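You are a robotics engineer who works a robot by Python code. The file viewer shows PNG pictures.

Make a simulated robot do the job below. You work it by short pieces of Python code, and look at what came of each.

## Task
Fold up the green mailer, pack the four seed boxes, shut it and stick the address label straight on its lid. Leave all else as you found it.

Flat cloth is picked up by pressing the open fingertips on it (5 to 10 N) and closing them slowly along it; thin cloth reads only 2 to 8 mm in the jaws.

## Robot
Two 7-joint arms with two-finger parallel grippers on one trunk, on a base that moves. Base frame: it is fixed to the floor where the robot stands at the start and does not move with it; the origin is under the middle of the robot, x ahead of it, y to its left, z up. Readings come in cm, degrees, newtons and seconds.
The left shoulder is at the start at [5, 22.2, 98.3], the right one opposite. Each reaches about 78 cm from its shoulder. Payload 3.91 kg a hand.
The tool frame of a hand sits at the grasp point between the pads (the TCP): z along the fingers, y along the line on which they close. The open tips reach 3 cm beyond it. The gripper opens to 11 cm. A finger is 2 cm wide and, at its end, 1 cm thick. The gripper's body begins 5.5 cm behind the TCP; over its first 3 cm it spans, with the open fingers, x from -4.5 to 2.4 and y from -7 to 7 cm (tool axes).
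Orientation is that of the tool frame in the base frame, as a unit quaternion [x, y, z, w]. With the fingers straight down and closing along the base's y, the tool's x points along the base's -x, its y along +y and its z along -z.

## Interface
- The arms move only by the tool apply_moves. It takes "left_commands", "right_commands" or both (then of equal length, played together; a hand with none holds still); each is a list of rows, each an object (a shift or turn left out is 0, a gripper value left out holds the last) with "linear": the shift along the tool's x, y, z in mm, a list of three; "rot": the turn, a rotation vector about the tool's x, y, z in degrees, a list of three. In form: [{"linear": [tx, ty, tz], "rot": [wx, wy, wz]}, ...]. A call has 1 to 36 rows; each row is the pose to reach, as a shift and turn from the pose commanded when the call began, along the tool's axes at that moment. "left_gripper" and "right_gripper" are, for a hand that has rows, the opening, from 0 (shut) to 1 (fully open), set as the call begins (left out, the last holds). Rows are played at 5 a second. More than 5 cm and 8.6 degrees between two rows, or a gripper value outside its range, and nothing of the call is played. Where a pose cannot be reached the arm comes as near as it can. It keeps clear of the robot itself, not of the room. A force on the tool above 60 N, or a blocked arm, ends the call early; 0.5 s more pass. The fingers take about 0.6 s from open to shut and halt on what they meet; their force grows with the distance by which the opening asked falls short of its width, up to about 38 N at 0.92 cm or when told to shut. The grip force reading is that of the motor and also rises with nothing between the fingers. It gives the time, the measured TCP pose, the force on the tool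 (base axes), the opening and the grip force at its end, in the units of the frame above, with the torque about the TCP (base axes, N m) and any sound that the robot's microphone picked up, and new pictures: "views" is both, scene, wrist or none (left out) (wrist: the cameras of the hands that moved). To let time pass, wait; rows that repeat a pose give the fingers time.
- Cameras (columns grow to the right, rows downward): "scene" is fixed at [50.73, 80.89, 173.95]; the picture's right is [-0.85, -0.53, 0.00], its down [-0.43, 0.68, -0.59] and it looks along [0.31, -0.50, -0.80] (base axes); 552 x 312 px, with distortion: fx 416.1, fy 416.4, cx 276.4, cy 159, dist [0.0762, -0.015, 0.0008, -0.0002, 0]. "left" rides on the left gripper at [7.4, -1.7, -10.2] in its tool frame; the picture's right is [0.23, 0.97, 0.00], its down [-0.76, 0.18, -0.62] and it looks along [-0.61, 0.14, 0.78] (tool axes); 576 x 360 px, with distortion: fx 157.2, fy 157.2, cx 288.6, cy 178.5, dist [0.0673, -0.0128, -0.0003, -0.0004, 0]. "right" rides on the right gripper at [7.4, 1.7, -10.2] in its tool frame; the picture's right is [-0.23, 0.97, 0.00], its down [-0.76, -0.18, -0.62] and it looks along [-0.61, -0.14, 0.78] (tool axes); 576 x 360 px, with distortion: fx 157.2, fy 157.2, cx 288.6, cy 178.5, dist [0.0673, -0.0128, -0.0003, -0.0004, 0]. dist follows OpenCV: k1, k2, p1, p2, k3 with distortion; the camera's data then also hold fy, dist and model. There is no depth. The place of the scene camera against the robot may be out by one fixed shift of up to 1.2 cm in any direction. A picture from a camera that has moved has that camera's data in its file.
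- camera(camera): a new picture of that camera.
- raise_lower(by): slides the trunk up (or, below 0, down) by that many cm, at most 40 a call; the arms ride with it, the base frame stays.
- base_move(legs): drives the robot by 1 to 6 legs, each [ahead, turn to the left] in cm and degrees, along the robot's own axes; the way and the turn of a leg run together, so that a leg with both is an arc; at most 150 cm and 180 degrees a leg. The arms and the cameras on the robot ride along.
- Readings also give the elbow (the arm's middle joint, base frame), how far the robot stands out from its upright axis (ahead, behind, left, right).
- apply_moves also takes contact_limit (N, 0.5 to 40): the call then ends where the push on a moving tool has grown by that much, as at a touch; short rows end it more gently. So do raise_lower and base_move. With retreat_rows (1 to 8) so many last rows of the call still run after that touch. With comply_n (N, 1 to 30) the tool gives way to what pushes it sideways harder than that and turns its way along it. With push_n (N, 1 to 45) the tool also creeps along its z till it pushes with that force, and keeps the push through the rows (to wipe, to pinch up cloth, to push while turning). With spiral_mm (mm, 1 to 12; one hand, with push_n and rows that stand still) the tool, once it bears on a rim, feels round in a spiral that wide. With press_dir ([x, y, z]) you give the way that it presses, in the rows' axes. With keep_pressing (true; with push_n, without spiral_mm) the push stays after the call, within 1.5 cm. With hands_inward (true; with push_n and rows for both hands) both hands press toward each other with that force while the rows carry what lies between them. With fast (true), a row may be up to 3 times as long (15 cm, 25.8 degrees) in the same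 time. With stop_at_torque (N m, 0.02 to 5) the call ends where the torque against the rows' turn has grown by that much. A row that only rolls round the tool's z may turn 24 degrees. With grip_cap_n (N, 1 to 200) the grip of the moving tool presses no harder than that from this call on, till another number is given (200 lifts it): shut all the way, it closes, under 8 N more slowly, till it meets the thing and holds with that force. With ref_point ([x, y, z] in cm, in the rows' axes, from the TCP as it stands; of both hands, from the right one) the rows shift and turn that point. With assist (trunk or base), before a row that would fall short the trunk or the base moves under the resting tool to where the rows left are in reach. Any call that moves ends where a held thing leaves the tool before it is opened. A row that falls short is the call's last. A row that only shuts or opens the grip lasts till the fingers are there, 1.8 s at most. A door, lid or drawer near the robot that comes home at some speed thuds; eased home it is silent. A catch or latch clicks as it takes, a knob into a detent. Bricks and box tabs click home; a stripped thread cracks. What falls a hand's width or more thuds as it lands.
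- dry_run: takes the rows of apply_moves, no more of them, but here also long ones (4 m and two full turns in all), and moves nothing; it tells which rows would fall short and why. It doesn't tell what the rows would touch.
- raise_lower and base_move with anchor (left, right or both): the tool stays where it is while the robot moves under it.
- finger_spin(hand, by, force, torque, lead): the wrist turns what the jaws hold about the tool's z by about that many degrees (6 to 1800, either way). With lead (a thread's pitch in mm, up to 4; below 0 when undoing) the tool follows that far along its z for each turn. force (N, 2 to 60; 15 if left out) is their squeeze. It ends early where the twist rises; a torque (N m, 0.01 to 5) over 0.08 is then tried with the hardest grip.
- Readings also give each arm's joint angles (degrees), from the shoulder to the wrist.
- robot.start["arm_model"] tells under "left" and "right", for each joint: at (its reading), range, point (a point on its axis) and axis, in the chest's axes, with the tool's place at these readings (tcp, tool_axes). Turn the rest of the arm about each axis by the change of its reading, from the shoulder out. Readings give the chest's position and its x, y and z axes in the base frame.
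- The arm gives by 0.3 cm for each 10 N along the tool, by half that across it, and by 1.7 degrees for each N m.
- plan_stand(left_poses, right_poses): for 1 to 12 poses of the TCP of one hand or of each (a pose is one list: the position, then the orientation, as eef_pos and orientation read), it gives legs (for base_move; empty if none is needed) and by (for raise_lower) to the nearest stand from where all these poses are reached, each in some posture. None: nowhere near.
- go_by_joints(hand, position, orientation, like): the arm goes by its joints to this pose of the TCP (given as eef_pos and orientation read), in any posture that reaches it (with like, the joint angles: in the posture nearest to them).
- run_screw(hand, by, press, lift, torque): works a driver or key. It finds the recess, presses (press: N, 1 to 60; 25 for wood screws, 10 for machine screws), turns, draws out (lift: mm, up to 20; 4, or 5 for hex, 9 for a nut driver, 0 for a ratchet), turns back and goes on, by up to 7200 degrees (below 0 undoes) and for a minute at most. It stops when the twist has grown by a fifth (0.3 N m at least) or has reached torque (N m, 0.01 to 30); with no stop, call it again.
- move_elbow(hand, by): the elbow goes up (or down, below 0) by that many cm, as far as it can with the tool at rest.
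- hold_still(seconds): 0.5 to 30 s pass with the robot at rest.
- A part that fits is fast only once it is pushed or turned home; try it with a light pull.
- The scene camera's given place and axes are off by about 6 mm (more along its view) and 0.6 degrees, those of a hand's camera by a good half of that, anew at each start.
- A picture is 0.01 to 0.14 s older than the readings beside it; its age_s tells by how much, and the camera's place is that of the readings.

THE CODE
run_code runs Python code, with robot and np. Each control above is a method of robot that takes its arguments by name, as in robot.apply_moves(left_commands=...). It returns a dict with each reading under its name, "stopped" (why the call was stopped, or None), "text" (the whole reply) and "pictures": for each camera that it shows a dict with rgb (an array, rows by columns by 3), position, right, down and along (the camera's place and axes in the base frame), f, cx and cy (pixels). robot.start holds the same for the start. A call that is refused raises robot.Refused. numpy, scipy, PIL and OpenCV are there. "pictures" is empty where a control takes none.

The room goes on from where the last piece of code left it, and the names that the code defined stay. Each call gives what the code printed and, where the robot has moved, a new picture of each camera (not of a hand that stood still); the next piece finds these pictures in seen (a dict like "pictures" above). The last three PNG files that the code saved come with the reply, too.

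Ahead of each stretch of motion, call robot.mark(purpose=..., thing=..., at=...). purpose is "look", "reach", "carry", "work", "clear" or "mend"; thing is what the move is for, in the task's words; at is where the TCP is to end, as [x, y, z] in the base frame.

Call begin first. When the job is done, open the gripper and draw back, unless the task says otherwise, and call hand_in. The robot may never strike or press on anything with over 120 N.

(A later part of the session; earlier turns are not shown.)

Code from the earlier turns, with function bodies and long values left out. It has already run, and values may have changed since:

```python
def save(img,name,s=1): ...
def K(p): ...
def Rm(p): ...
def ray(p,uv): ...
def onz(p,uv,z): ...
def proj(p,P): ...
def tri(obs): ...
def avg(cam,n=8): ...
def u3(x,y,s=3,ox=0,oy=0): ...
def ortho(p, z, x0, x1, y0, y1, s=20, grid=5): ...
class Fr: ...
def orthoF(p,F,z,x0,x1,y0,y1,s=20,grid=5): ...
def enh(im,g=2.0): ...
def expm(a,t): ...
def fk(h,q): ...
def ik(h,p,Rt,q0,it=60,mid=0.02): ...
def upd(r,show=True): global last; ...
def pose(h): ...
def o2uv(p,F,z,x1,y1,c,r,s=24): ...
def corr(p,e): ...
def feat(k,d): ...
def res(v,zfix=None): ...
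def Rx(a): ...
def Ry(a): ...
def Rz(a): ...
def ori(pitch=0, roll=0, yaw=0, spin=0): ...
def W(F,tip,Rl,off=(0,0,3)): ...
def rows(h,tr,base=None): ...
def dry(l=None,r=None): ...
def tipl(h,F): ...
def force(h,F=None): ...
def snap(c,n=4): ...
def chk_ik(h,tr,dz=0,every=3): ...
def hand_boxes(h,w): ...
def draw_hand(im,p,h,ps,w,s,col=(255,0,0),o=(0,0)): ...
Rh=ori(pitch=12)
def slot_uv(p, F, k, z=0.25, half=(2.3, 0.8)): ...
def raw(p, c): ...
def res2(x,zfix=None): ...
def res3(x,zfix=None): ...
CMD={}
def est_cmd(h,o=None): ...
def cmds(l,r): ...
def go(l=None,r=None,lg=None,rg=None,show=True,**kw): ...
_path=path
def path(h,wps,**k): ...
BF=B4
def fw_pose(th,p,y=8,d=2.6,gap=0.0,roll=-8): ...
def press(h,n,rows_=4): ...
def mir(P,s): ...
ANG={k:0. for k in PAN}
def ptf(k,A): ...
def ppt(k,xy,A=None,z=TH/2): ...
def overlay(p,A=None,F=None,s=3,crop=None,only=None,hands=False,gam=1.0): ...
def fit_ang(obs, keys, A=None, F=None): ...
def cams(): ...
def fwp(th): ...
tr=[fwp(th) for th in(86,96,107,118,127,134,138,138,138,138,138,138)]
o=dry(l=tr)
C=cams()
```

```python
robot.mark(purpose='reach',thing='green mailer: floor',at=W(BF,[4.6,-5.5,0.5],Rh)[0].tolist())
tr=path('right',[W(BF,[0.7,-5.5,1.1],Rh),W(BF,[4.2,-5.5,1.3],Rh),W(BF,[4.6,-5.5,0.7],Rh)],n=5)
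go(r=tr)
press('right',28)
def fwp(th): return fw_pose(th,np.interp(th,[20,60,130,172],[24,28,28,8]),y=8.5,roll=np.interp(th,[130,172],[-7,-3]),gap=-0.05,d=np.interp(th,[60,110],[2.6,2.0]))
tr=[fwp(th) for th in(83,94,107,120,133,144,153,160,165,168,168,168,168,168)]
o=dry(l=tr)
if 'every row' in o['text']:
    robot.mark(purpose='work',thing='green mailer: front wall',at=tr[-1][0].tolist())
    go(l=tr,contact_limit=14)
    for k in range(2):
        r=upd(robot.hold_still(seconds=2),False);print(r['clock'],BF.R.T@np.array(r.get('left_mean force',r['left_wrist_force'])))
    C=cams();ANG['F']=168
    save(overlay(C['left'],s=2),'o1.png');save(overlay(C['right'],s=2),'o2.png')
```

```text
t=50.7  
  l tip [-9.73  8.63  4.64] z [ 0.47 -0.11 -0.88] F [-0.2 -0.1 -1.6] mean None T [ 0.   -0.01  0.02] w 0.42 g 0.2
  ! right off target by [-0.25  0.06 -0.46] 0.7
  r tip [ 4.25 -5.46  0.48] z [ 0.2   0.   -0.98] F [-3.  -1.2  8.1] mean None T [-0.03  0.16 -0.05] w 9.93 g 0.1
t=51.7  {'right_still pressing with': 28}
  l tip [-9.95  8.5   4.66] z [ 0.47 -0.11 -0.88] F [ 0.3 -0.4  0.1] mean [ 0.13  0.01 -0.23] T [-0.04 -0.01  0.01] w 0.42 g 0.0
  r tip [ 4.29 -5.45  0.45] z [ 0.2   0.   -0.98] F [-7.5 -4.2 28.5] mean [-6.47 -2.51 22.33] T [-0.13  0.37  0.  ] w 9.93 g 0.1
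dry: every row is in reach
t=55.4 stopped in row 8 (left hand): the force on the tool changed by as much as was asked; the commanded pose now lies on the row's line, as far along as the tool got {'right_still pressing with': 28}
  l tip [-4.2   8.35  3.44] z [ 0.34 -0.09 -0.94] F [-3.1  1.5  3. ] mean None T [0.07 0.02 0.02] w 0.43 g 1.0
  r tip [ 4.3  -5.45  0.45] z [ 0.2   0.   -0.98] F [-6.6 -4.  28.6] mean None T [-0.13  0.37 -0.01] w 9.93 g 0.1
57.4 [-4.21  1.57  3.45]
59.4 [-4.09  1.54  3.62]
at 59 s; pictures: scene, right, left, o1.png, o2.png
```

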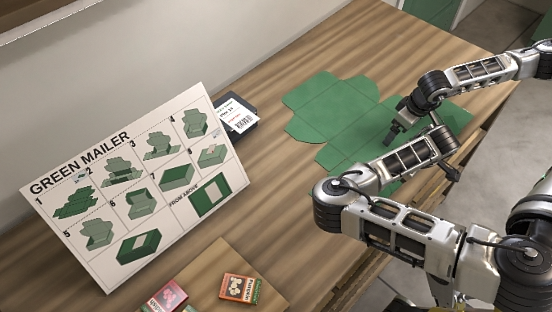

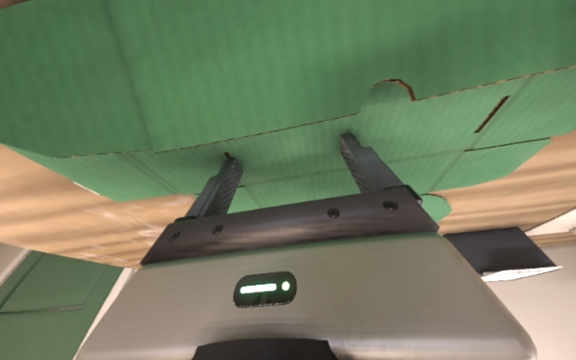

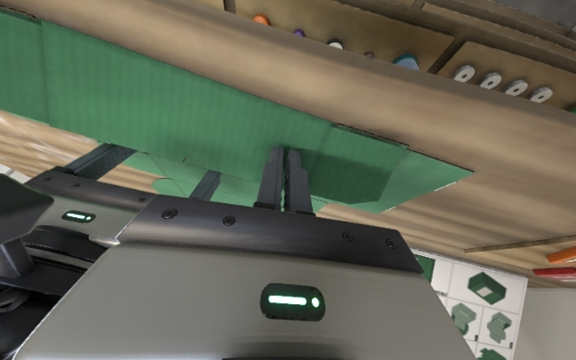

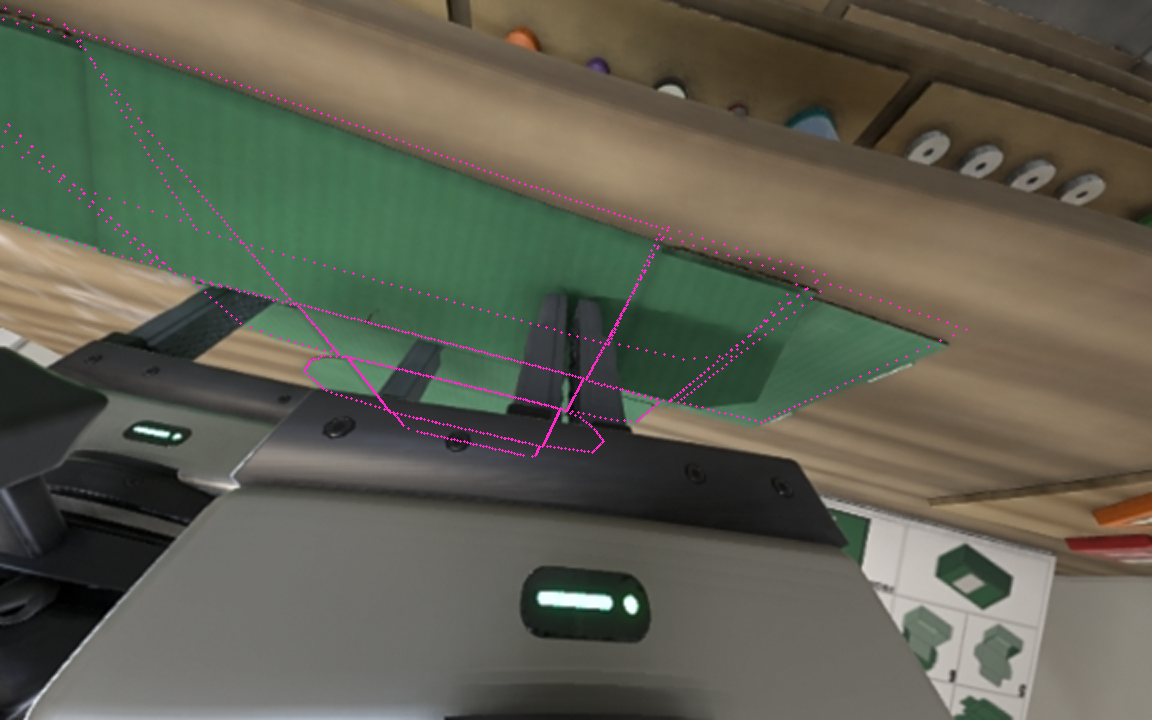

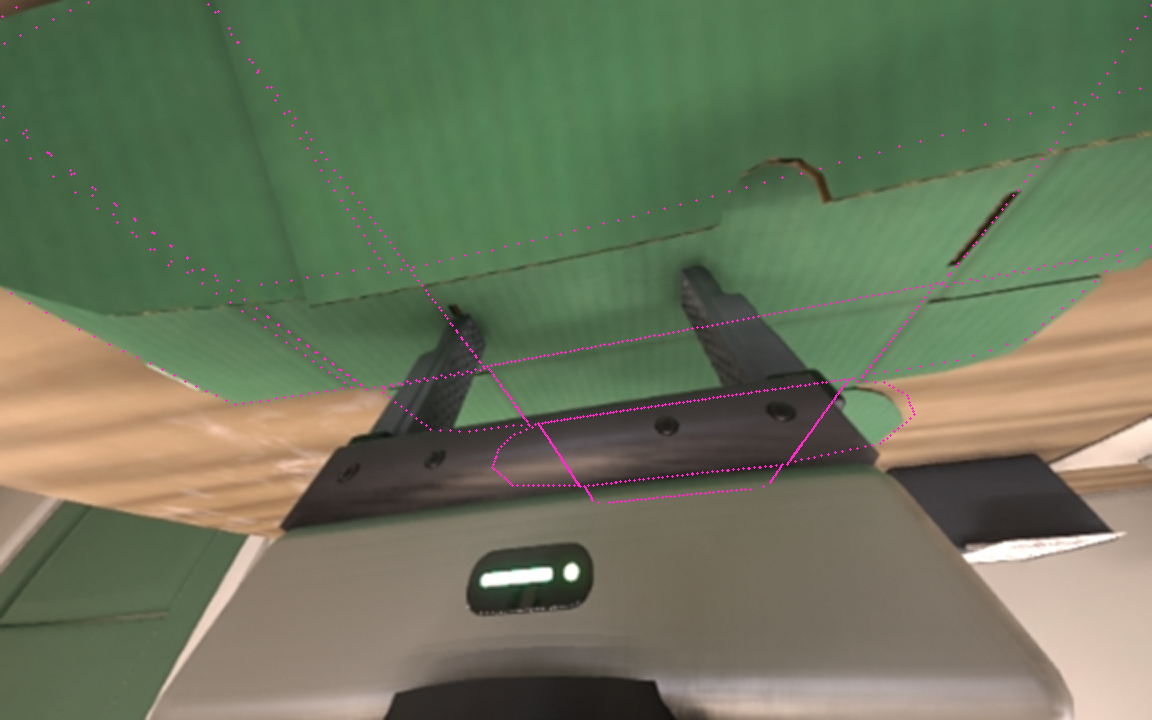

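```python
save(enh(orthoF(C['right'],BF,0.25,-5,20,-32,32,24)),'o2.png')
save(enh(orthoF(C['scene'],BF,0.25,-10,42,-32,32,22)),'o1.png')
```

```text
at 59 s; pictures: o2.png, o1.png
```

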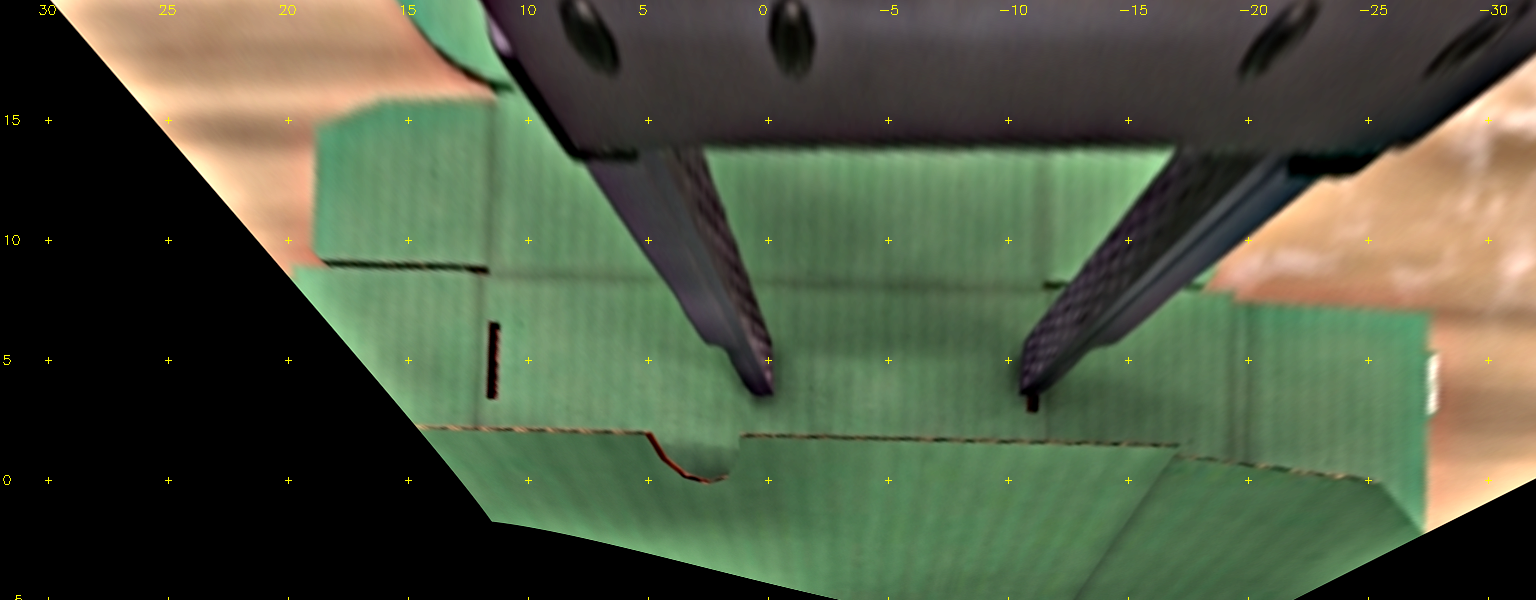

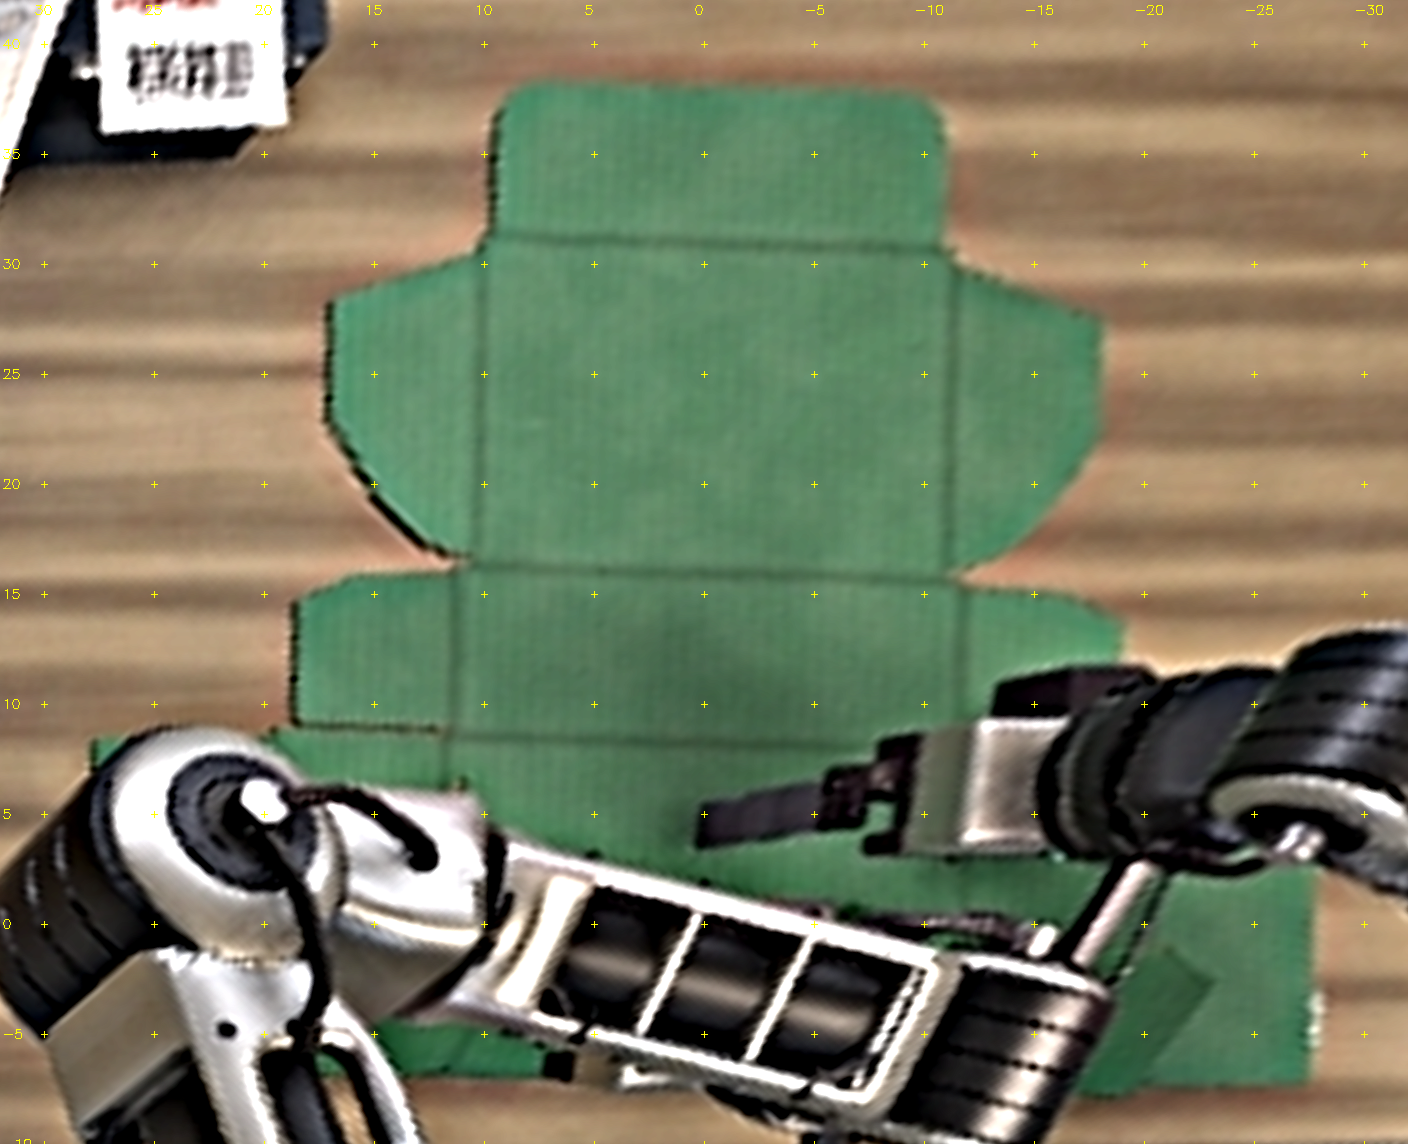

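```python
o=BF.w([0.55,0.2,0]);BF=Fr(o[0],o[1],BF.a-1.4)
def lidpose(phi,beta,gam,s=8.0,d=4.0,w=11,wall=None,sg=1):
    # pad of the finger behind the dust flap: tip at distance d from the flap's crease, s along the lid
    wall=phi if wall is None else wall
    A=dict(ANG);A['B']=wall;A['L']=phi-wall;k='Dl' if sg>0 else 'Dr';A[k]=beta
    P=ppt(k,[15.3+s,sg*(10.77+d)],A,z=0)
    return W(BF,P,Ry(-phi)@ori(pitch=gam,roll=-sg*(90-beta)),off=(0,sg*w/2,3))
offL=(0,5.5,3)
A0=W(BF,[22.9,18.0,0.6],ori(pitch=18,roll=-3),offL)
tr0=path('left',[W(BF,[-8.5,10,8.7],ori(pitch=20,roll=-5)),W(BF,[-4,11.5,10.5],ori(pitch=18,roll=-4)),W(BF,[19,18.3,4],ori(pitch=18,roll=-3),offL),A0])
trA=_path('left',[W(BF,[22.9,17.5,2.2],ori(pitch=18,roll=-35),offL),W(BF,[22.7,15,3.6],ori(pitch=20,roll=-65),offL)],start=A0)
trB=_path('left',[lidpose(25,15,15),lidpose(45,10,-5),lidpose(62,8,-20)],start=trA[-1])
trC=_path('left',[lidpose(ph,0,-20,w=0.26,wall=wl) for ph,wl in((82,78),(100,93),(120,111),(145,135))],start=trB[-1])
print(len(tr0),len(trA),len(trB),len(trC))
chk_ik('left',tr0+trA+trB+trC)
dry(tr0)
dry(tr0[::2]+trA[1::3]+trB[1::3]+trC[1::3]+[trC[-1]],path('right',[W(BF,[0,-25,8],Rh)],n=3))
```

```text
17 12 14 16
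0 [ 76.  17. -96. 122.  53. -89. 108.] err 0.0 0.0 elbow [-11.  48.  27.]
3 [ 81.  20. -92. 128.  61. -92. 108.] err 0.0 0.0 elbow [-11.  50.  30.]
6 [ 84.  25. -91. 115.  66. -86.  91.] err 0.0 0.0 elbow [-11.  52.  32.]
9 [ 83.  22. -91.  95.  67. -79.  75.] err 0.0 0.0 elbow [-11.  51.  31.]
12 [ 81.  14. -91.  71.  69. -72.  60.] err 0.0 0.0 elbow [-10.  46.  30.]
15 [ 77.   3. -90.  44.  71. -66.  45.] err 0.0 0.0 elbow [-11.  41.  28.]
18 [ 75.   5. -84.  42.  75. -61.  39.] err 0.0 0.0 elbow [-11.  42.  27.]
21 [ 71.  14. -75.  50.  84. -56.  33.] err 0.0 0.0 elbow [-11.  47.  26.]
24 [ 64.  19. -64.  53.  96. -52.  23.] err 0.0 0.0 elbow [-13.  49.  23.]
27 [ 58.  20. -53.  52. 107. -51.  12.] err 0.0 0.0 elbow [-14.  50.  20.]
30 [ 52.  21. -45.  56. 111. -50.   1.] err 0.0 0.0 elbow [-16.  51.  18.]
33 [ 44.  21. -36.  62. 116. -53. -18.] err 0.0 0.0 elbow [-18.  51.  15.]
36 [ 47.  22. -34.  62. 117. -66. -29.] err 0.0 0.0 elbow [-18.  52.  16.]
39 [ 49.  25. -35.  67. 114. -74. -35.] err 0.0 0.0 elbow [-17.  53.  18.]
42 [ 49.  28. -37.  76. 110. -77. -37.] err 0.0 0.0 elbow [-18.  55.  18.]
45 [ 48.  27. -35.  73. 109. -78. -53.] err 0.0 0.0 elbow [-18.  54.  18.]
48 [ 43.  29. -32.  81. 107. -75. -66.] err 0.0 0.0 elbow [-20.  55.  16.]
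51 [ 29.  36. -28. 102. 103. -64. -76.] err 0.0 0.0 elbow [-25.  59.  14.]
54 [ 15.  39. -23. 114.  99. -55. -92.] err 0.0 0.0 elbow [-31.  60.  12.]
57 [   2.   38.  -19.  119.   98.  -49. -113.] err 0.0 0.0 elbow [-36.  60.  11.]
58 [  -2.   38.  -18.  119.   99.  -48. -120.] err 0.0 0.0 elbow [-37.  60.  10.]
dry: every row is in reach
dry: every row is in reach
at 59 s; pictures: scene
```

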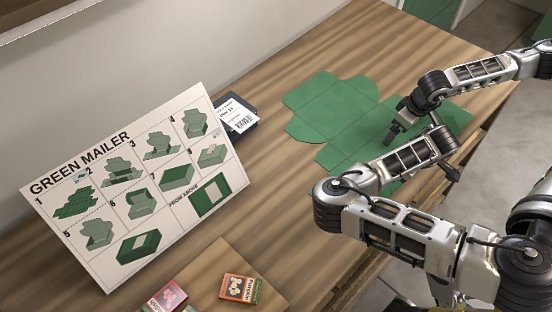

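```python
robot.mark(purpose='clear',thing='green mailer: front wall',at=W(BF,[-7,10,9.3],ori(pitch=20,roll=-5))[0].tolist())
go(l=path('left',[W(BF,[-7.3,9,6.0],ori(pitch=20,roll=-5)),W(BF,[-9.3,10,8.0],ori(pitch=20,roll=-5)),W(BF,[-9.0,11,9.6],ori(pitch=19,roll=-5))],n=6))
RA=ori(pitch=15,roll=-3)
A0=W(BF,[22.9,18.1,0.7],RA,offL)
robot.mark(purpose='reach',thing='green mailer: left flap of the lid',at=A0[0].tolist())
tr=path('left',[W(BF,[-2,12,10.3],ori(pitch=18,roll=-4)),W(BF,[20,18.3,3.5],RA,offL),A0])
go(l=tr+[tr[-1]],lg=11)
def ptl(h,off,F=None): p,Rr=pose(h);return (F or BF).l(p+Rr@np.array(off,float))
print(ptl('left',offL))
C=cams();ANG['F']=68
save(enh(orthoF(C['left'],BF,0.25,10,35,0,30,36)),'o1.png');save(overlay(C['right'],s=2),'o2.png');save(overlay(C['scene'],s=5,crop=(270,50,500,240)),'o3.png')
```

```text
t=61.2  {'right_still pressing with': 28}
  l tip [-8.87 11.02  9.65] z [ 0.33 -0.09 -0.94] F [-0.4 -0.6  0.1] mean None T [0.01 0.01 0.  ] w 0.42 g 0.0
  r tip [ 3.91 -5.52  0.46] z [ 0.2   0.01 -0.98] F [-7.8 -3.9 29.3] mean None T [-0.1   0.33 -0.05] w 9.93 g 0.0
t=65.4  {'right_still pressing with': 28}
  l tip [23.17 12.77  0.77] z [ 0.25 -0.05 -0.97] F [ 0.9 -0.8 -0.1] mean None T [0.03 0.02 0.02] w 11.01 g 0.0
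  r tip [ 3.92 -5.51  0.46] z [ 0.2   0.01 -0.98] F [-5.9 -2.2 27.6] mean None T [-0.12  0.27 -0.09] w 9.96 g 0.1
[23.17 18.26  0.51]
at 65 s; pictures: scene, left, o1.png, o2.png, o3.png
```

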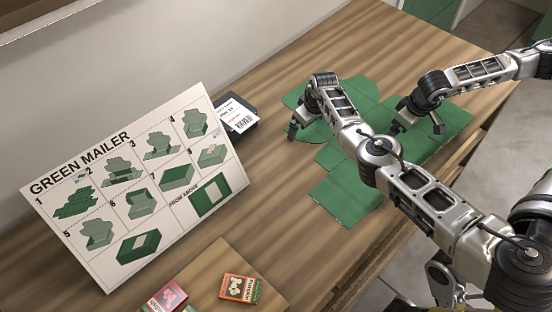

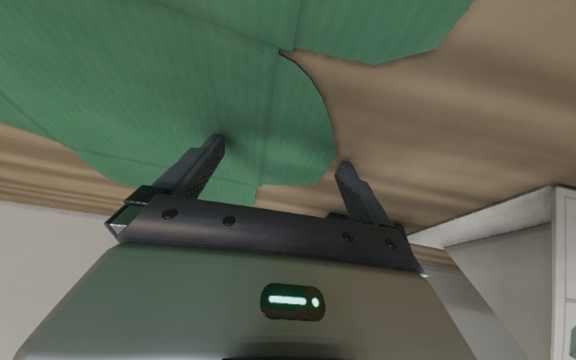

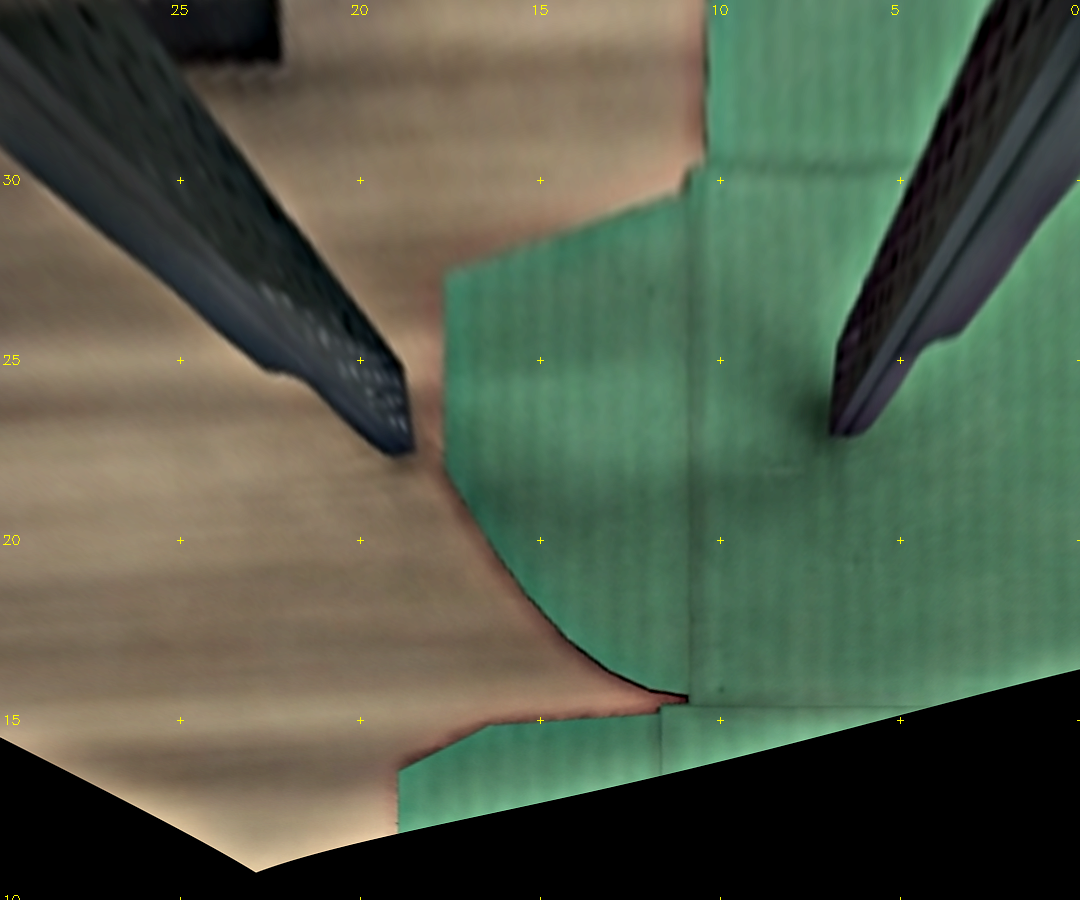

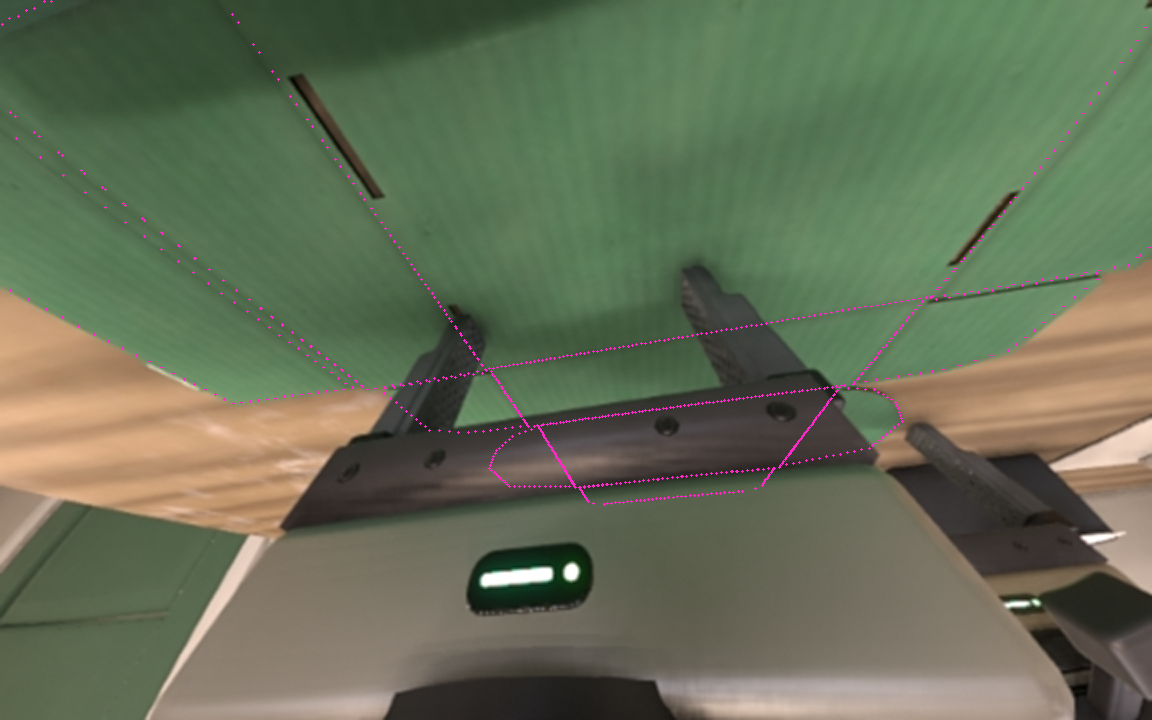

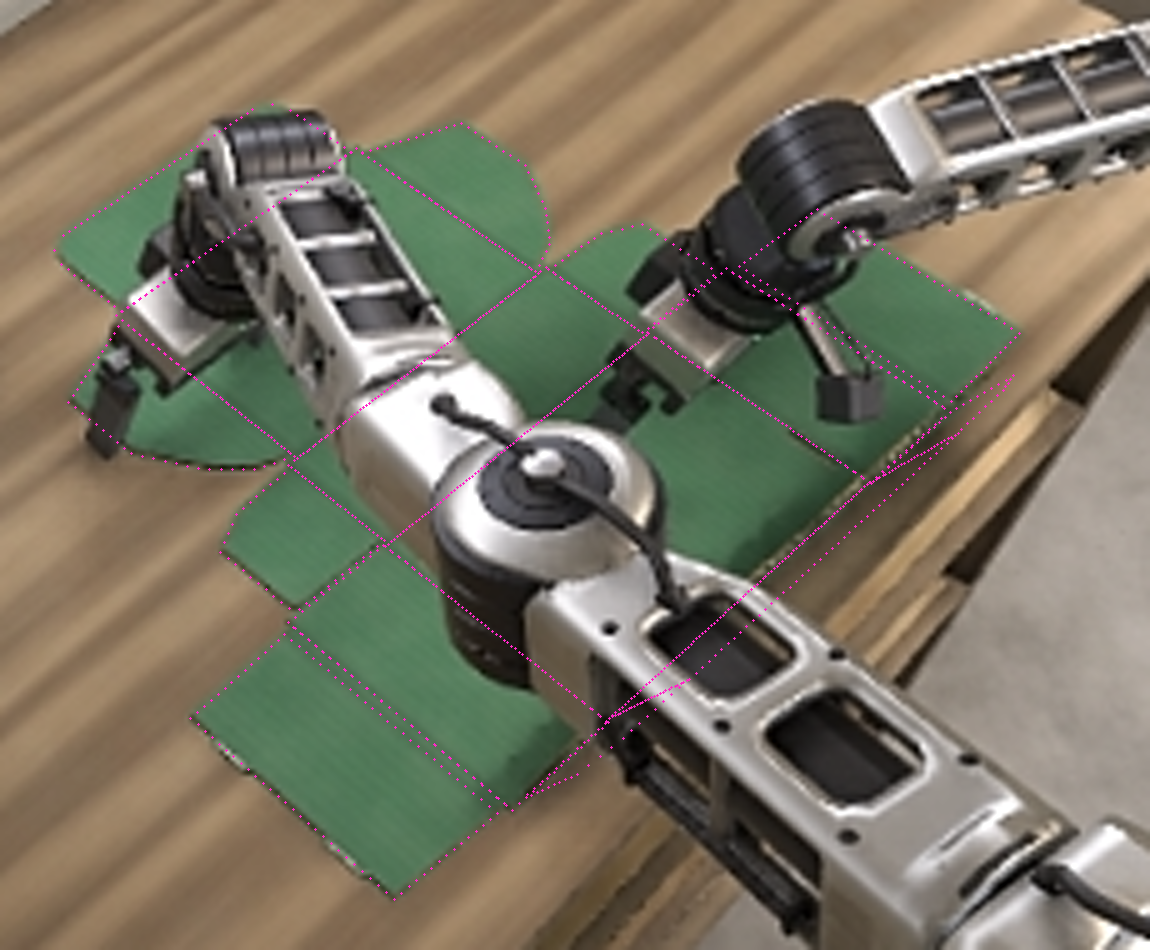

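```python
ANG['F']=78
c0=BF.l(CMD['left'][0]+CMD['left'][1]@np.array(offL));print(c0)
tr=[W(BF,[23.5,18.05,0.5],RA,offL)]+[W(BF,[23.5,18.0,0.5-0.05*i],RA,offL) for i in range(1,9)]
go(l=tr,contact_limit=2)
c1=ptl('left',offL);print(c1)
c0=BF.l(CMD['left'][0]+CMD['left'][1]@np.array(offL));print(c0)
```

```text
[23.01 18.17  0.62]
t=67.3 stopped in row 7 (left hand): the force on the tool changed by as much as was asked; the commanded pose now lies on the row's line, as far along as the tool got {'right_still pressing with': 28}
  l tip [23.39 12.5   0.47] z [ 0.26 -0.05 -0.96] F [-0.  -0.6  1.1] mean None T [ 0.07 -0.    0.  ] w 11.0 g 0.1
  r tip [ 3.92 -5.5   0.46] z [ 0.21  0.01 -0.98] F [-6.7 -2.3 28.8] mean None T [-0.23  0.32 -0.07] w 9.96 g 0.1
[23.39 18.    0.19]
[23.39 18.    0.19]
at 67 s; pictures: scene
```

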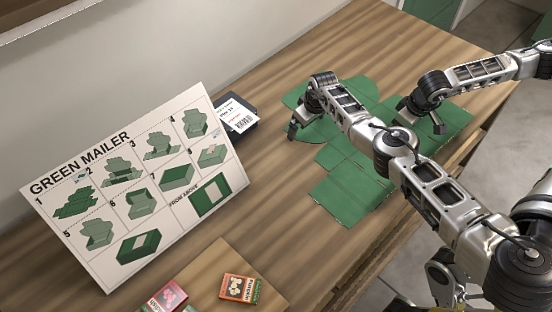

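```python
robot.mark(purpose='work',thing='green mailer: lift the lid by its flap',at=W(BF,[23.3,17.3,2.2],ori(pitch=15,roll=-30),offL)[0].tolist())
tr=[W(BF,[23.39,18.0-0.07*i,0.205],RA,offL) for i in range(1,12)]
go(l=tr,contact_limit=3.5)
print(ptl('left',offL))
```

```text
t=70.3 stopped in row 10 (left hand): the force on the tool changed by as much as was asked; the commanded pose now lies on the row's line, as far along as the tool got {'right_still pressing with': 28}
  l tip [23.33 11.94  0.58] z [ 0.26 -0.05 -0.96] F [1.1 1.7 0.1] mean None T [ 0.07 -0.05 -0.02] w 11.01 g 0.0
  r tip [ 3.92 -5.5   0.46] z [ 0.2   0.01 -0.98] F [-6.2 -2.7 29.2] mean None T [-0.18  0.26 -0.07] w 9.96 g 0.1
[23.32 17.44  0.3 ]
at 70 s; pictures: scene, left
```

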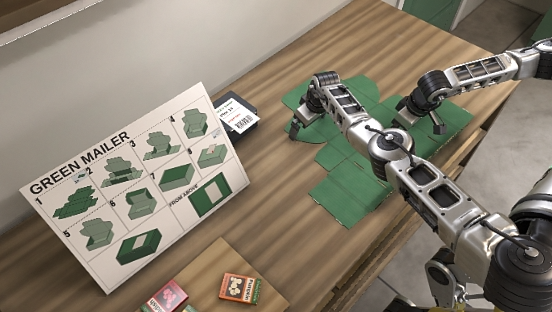

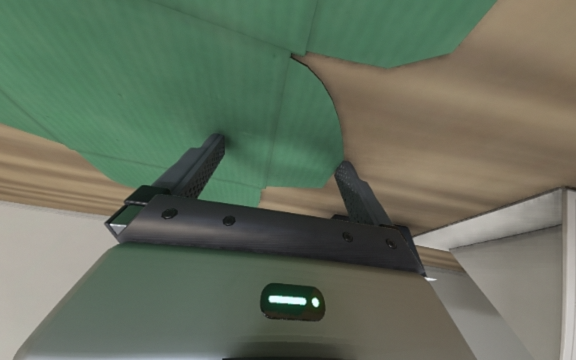

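```python
offC=(0.7,5.5,2.87)
def cpt(h,off): return BF.l(CMD[h][0]+CMD[h][1]@np.array(off,float))
def tdir(h,d): return (CMD[h][1].T@BF.R@np.array(d,float)).tolist()
c=cpt('left',offC);R0=BF.R.T@CMD['left'][1];print(c)
tr=[W(BF,c+[0,-0.03*dz*dz,dz],Rx(-a)@R0,offC) for dz,a in((0,0),(0,0),(0.1,1),(0.25,3),(0.5,6),(0.8,10),(1.2,15),(1.6,20),(2.0,24),(2.2,26),(2.2,26),(2.2,26),(2.2,26))]
go(l=tr,push_n=4,press_dir=tdir('left',[0,-1,0]))
print(ptl('left',offC))
C=cams()
save(overlay(C['left'],s=2),'o1.png');save(overlay(C['right'],s=2),'o2.png');save(overlay(C['scene'],s=5,crop=(270,50,500,240)),'o3.png')
```

```text
[22.6  17.41  0.25]
t=73.2  {'right_still pressing with': 28}
  l tip [23.28 12.54  4.9 ] z [ 0.26 -0.46 -0.85] F [-0.5  5.6 -0.5] mean [ 0.15  4.74 -0.31] T [ 0.25  0.01 -0.01] w 11.01 g 0.2
  r tip [ 3.96 -5.52  0.46] z [ 0.2   0.01 -0.98] F [-4.9 -4.3 29.6] mean [-5.6  -3.52 28.68] T [-0.06  0.27 -0.17] w 9.96 g 0.1
[22.57 17.35  2.24]
at 73 s; pictures: scene, left, o1.png, o2.png, o3.png
```

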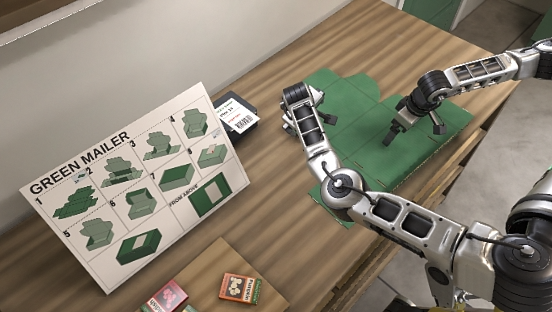

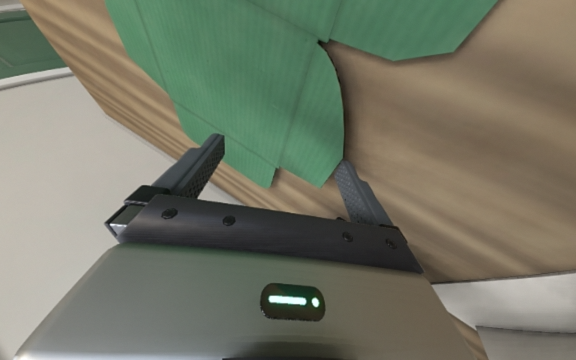

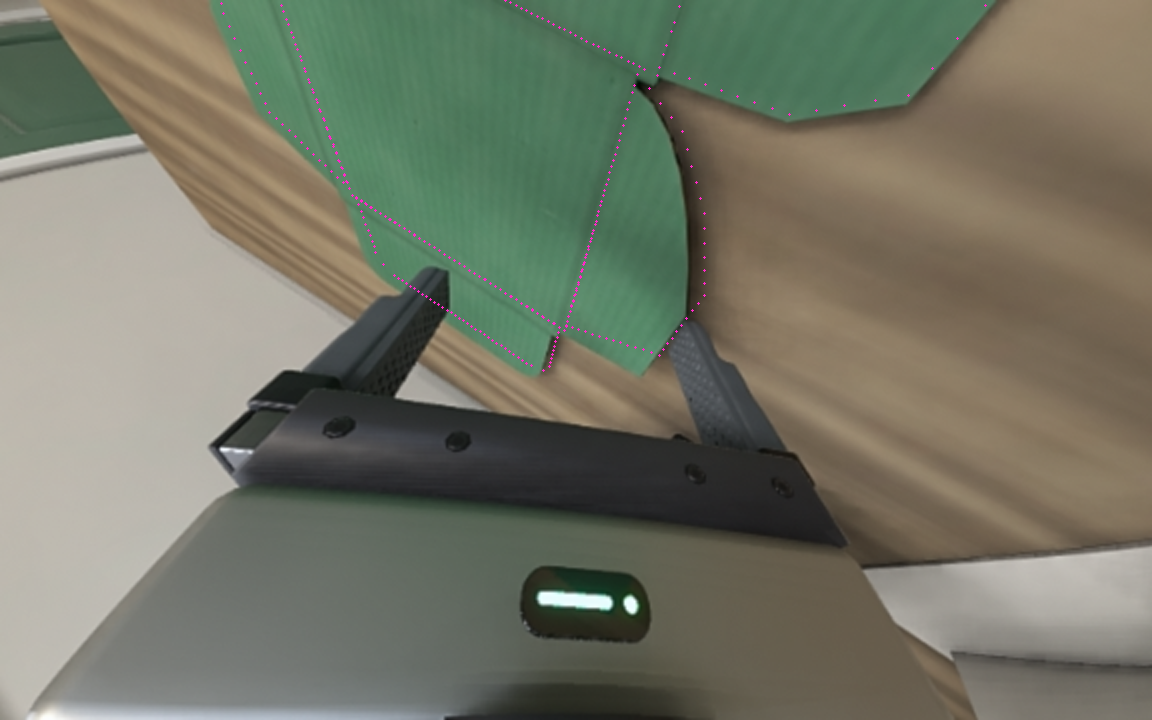

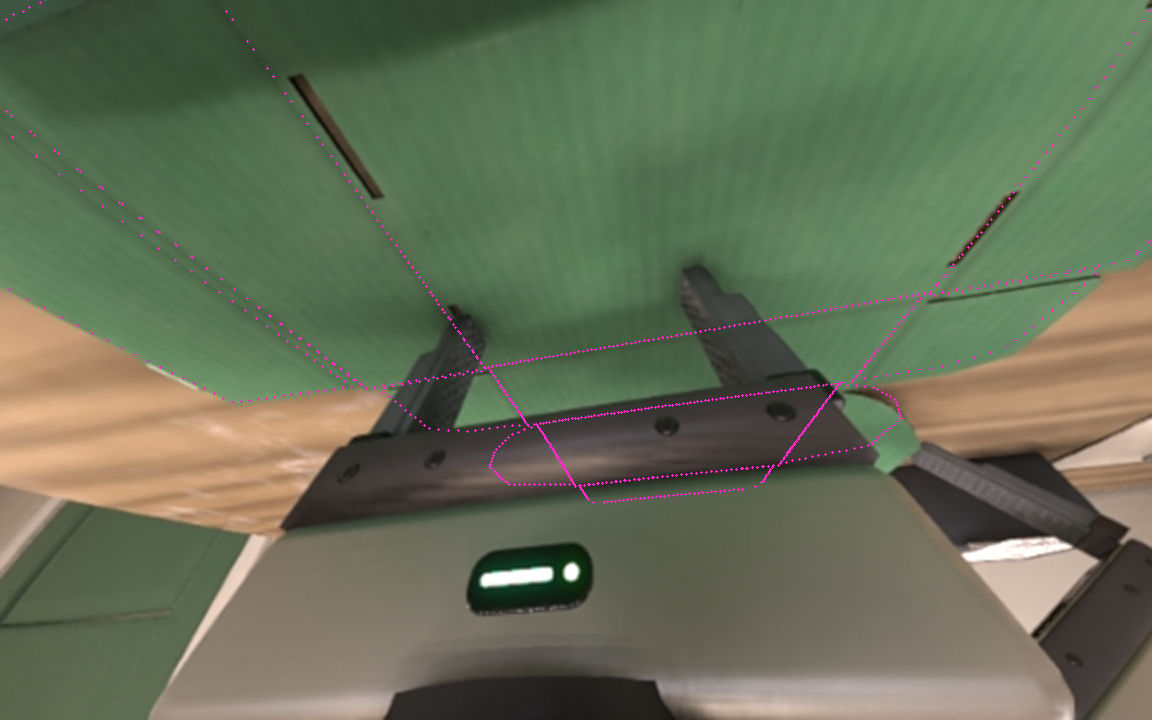

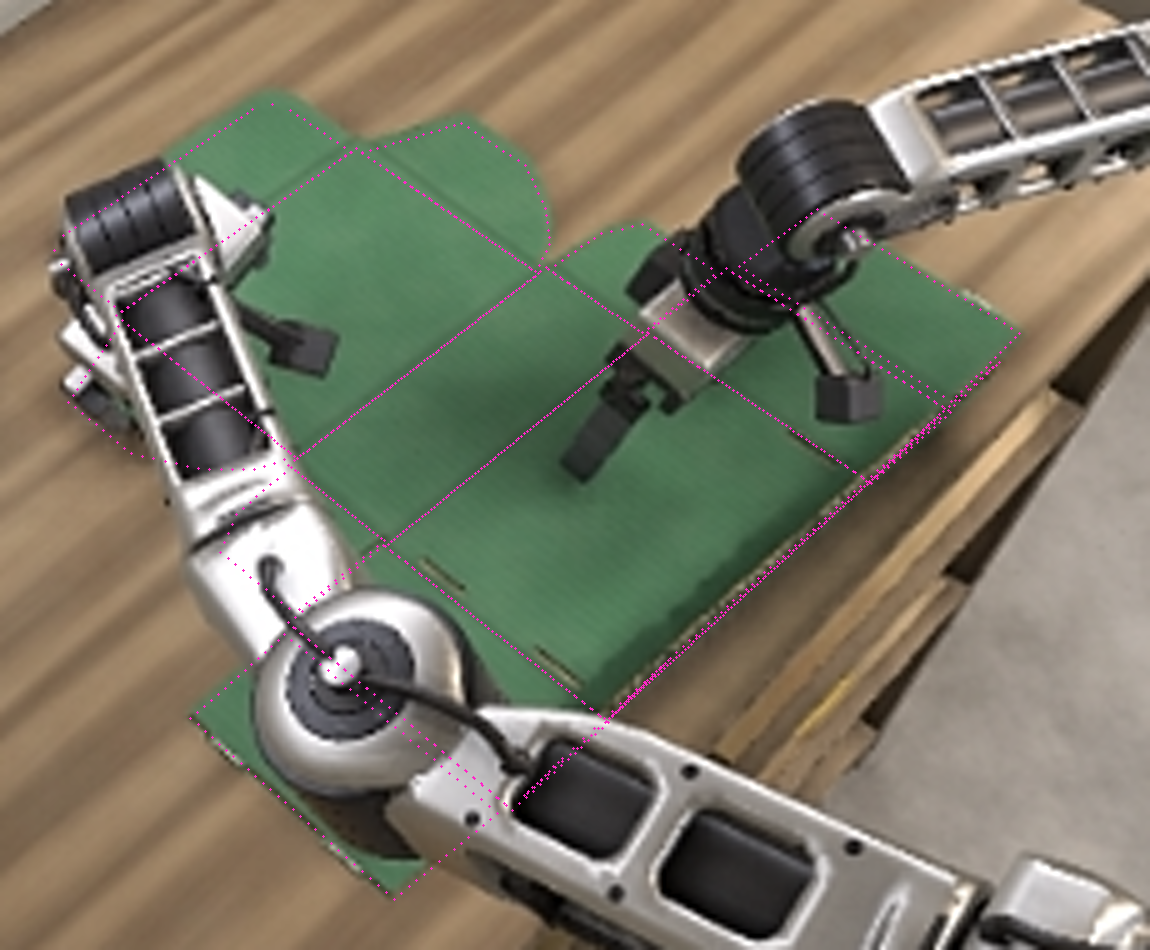

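```python
c=cpt('left',offC);R0=BF.R.T@CMD['left'][1];print(c)
tr=[W(BF,c+[-0.1*i/8,0,dz],Rx(-a)@R0,offC) for i,(dz,a) in enumerate(((0.1,3),(0.25,9),(0.45,15),(0.65,21),(0.85,27),(1.0,33),(1.15,38),(1.2,41)))]
go(l=tr,push_n=2.5,press_dir=tdir('left',[0,-1,0]))
c=cpt('left',offC);R0=BF.R.T@CMD['left'][1];print(c)
tr=path('left',[W(BF,[22.6,15.5,3.3],Rx(-4)@R0,offC),W(BF,[22.3,12.8,3.3],Rx(-8)@R0,offC)],n=6)
go(l=tr+[tr[-1]]*3)
C=cams();ANG.update(F=80,B=10,Dl=12)
save(overlay(C['left'],s=2),'o1.png');save(overlay(C['right'],s=2),'o2.png');save(overlay(C['scene'],s=5,crop=(250,20,500,240)),'o3.png')
```

```text
[22.57 17.26  2.22]
t=75.3  {'right_still pressing with': 28}
  l tip [23.09 14.26  9.13] z [ 0.26 -0.91 -0.33] F [-0.1  1.7 -0.9] mean None T [ 0.12 -0.05  0.01] w 11.01 g 0.1
  r tip [ 3.97 -5.52  0.46] z [ 0.2   0.01 -0.98] F [-5.1 -4.3 27.8] mean None T [-0.17  0.32 -0.18] w 9.96 g 0.2
[22.37 16.04  3.95]
t=77.1  {'right_still pressing with': 28}
  l tip [23.04 11.69  8.48] z [ 0.26 -0.95 -0.2 ] F [ 0.1  1.4 -1.5] mean [ 0.15  1.87 -1.75] T [ 0.08 -0.03  0.  ] w 11.01 g 0.0
  r tip [ 3.97 -5.57  0.42] z [ 0.2   0.   -0.98] F [-5.1 -3.1 29.5] mean [-5.02 -3.9  29.01] T [-0.1   0.24 -0.25] w 9.96 g 0.0
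at 77 s; pictures: scene, left, o1.png, o2.png, o3.png
```

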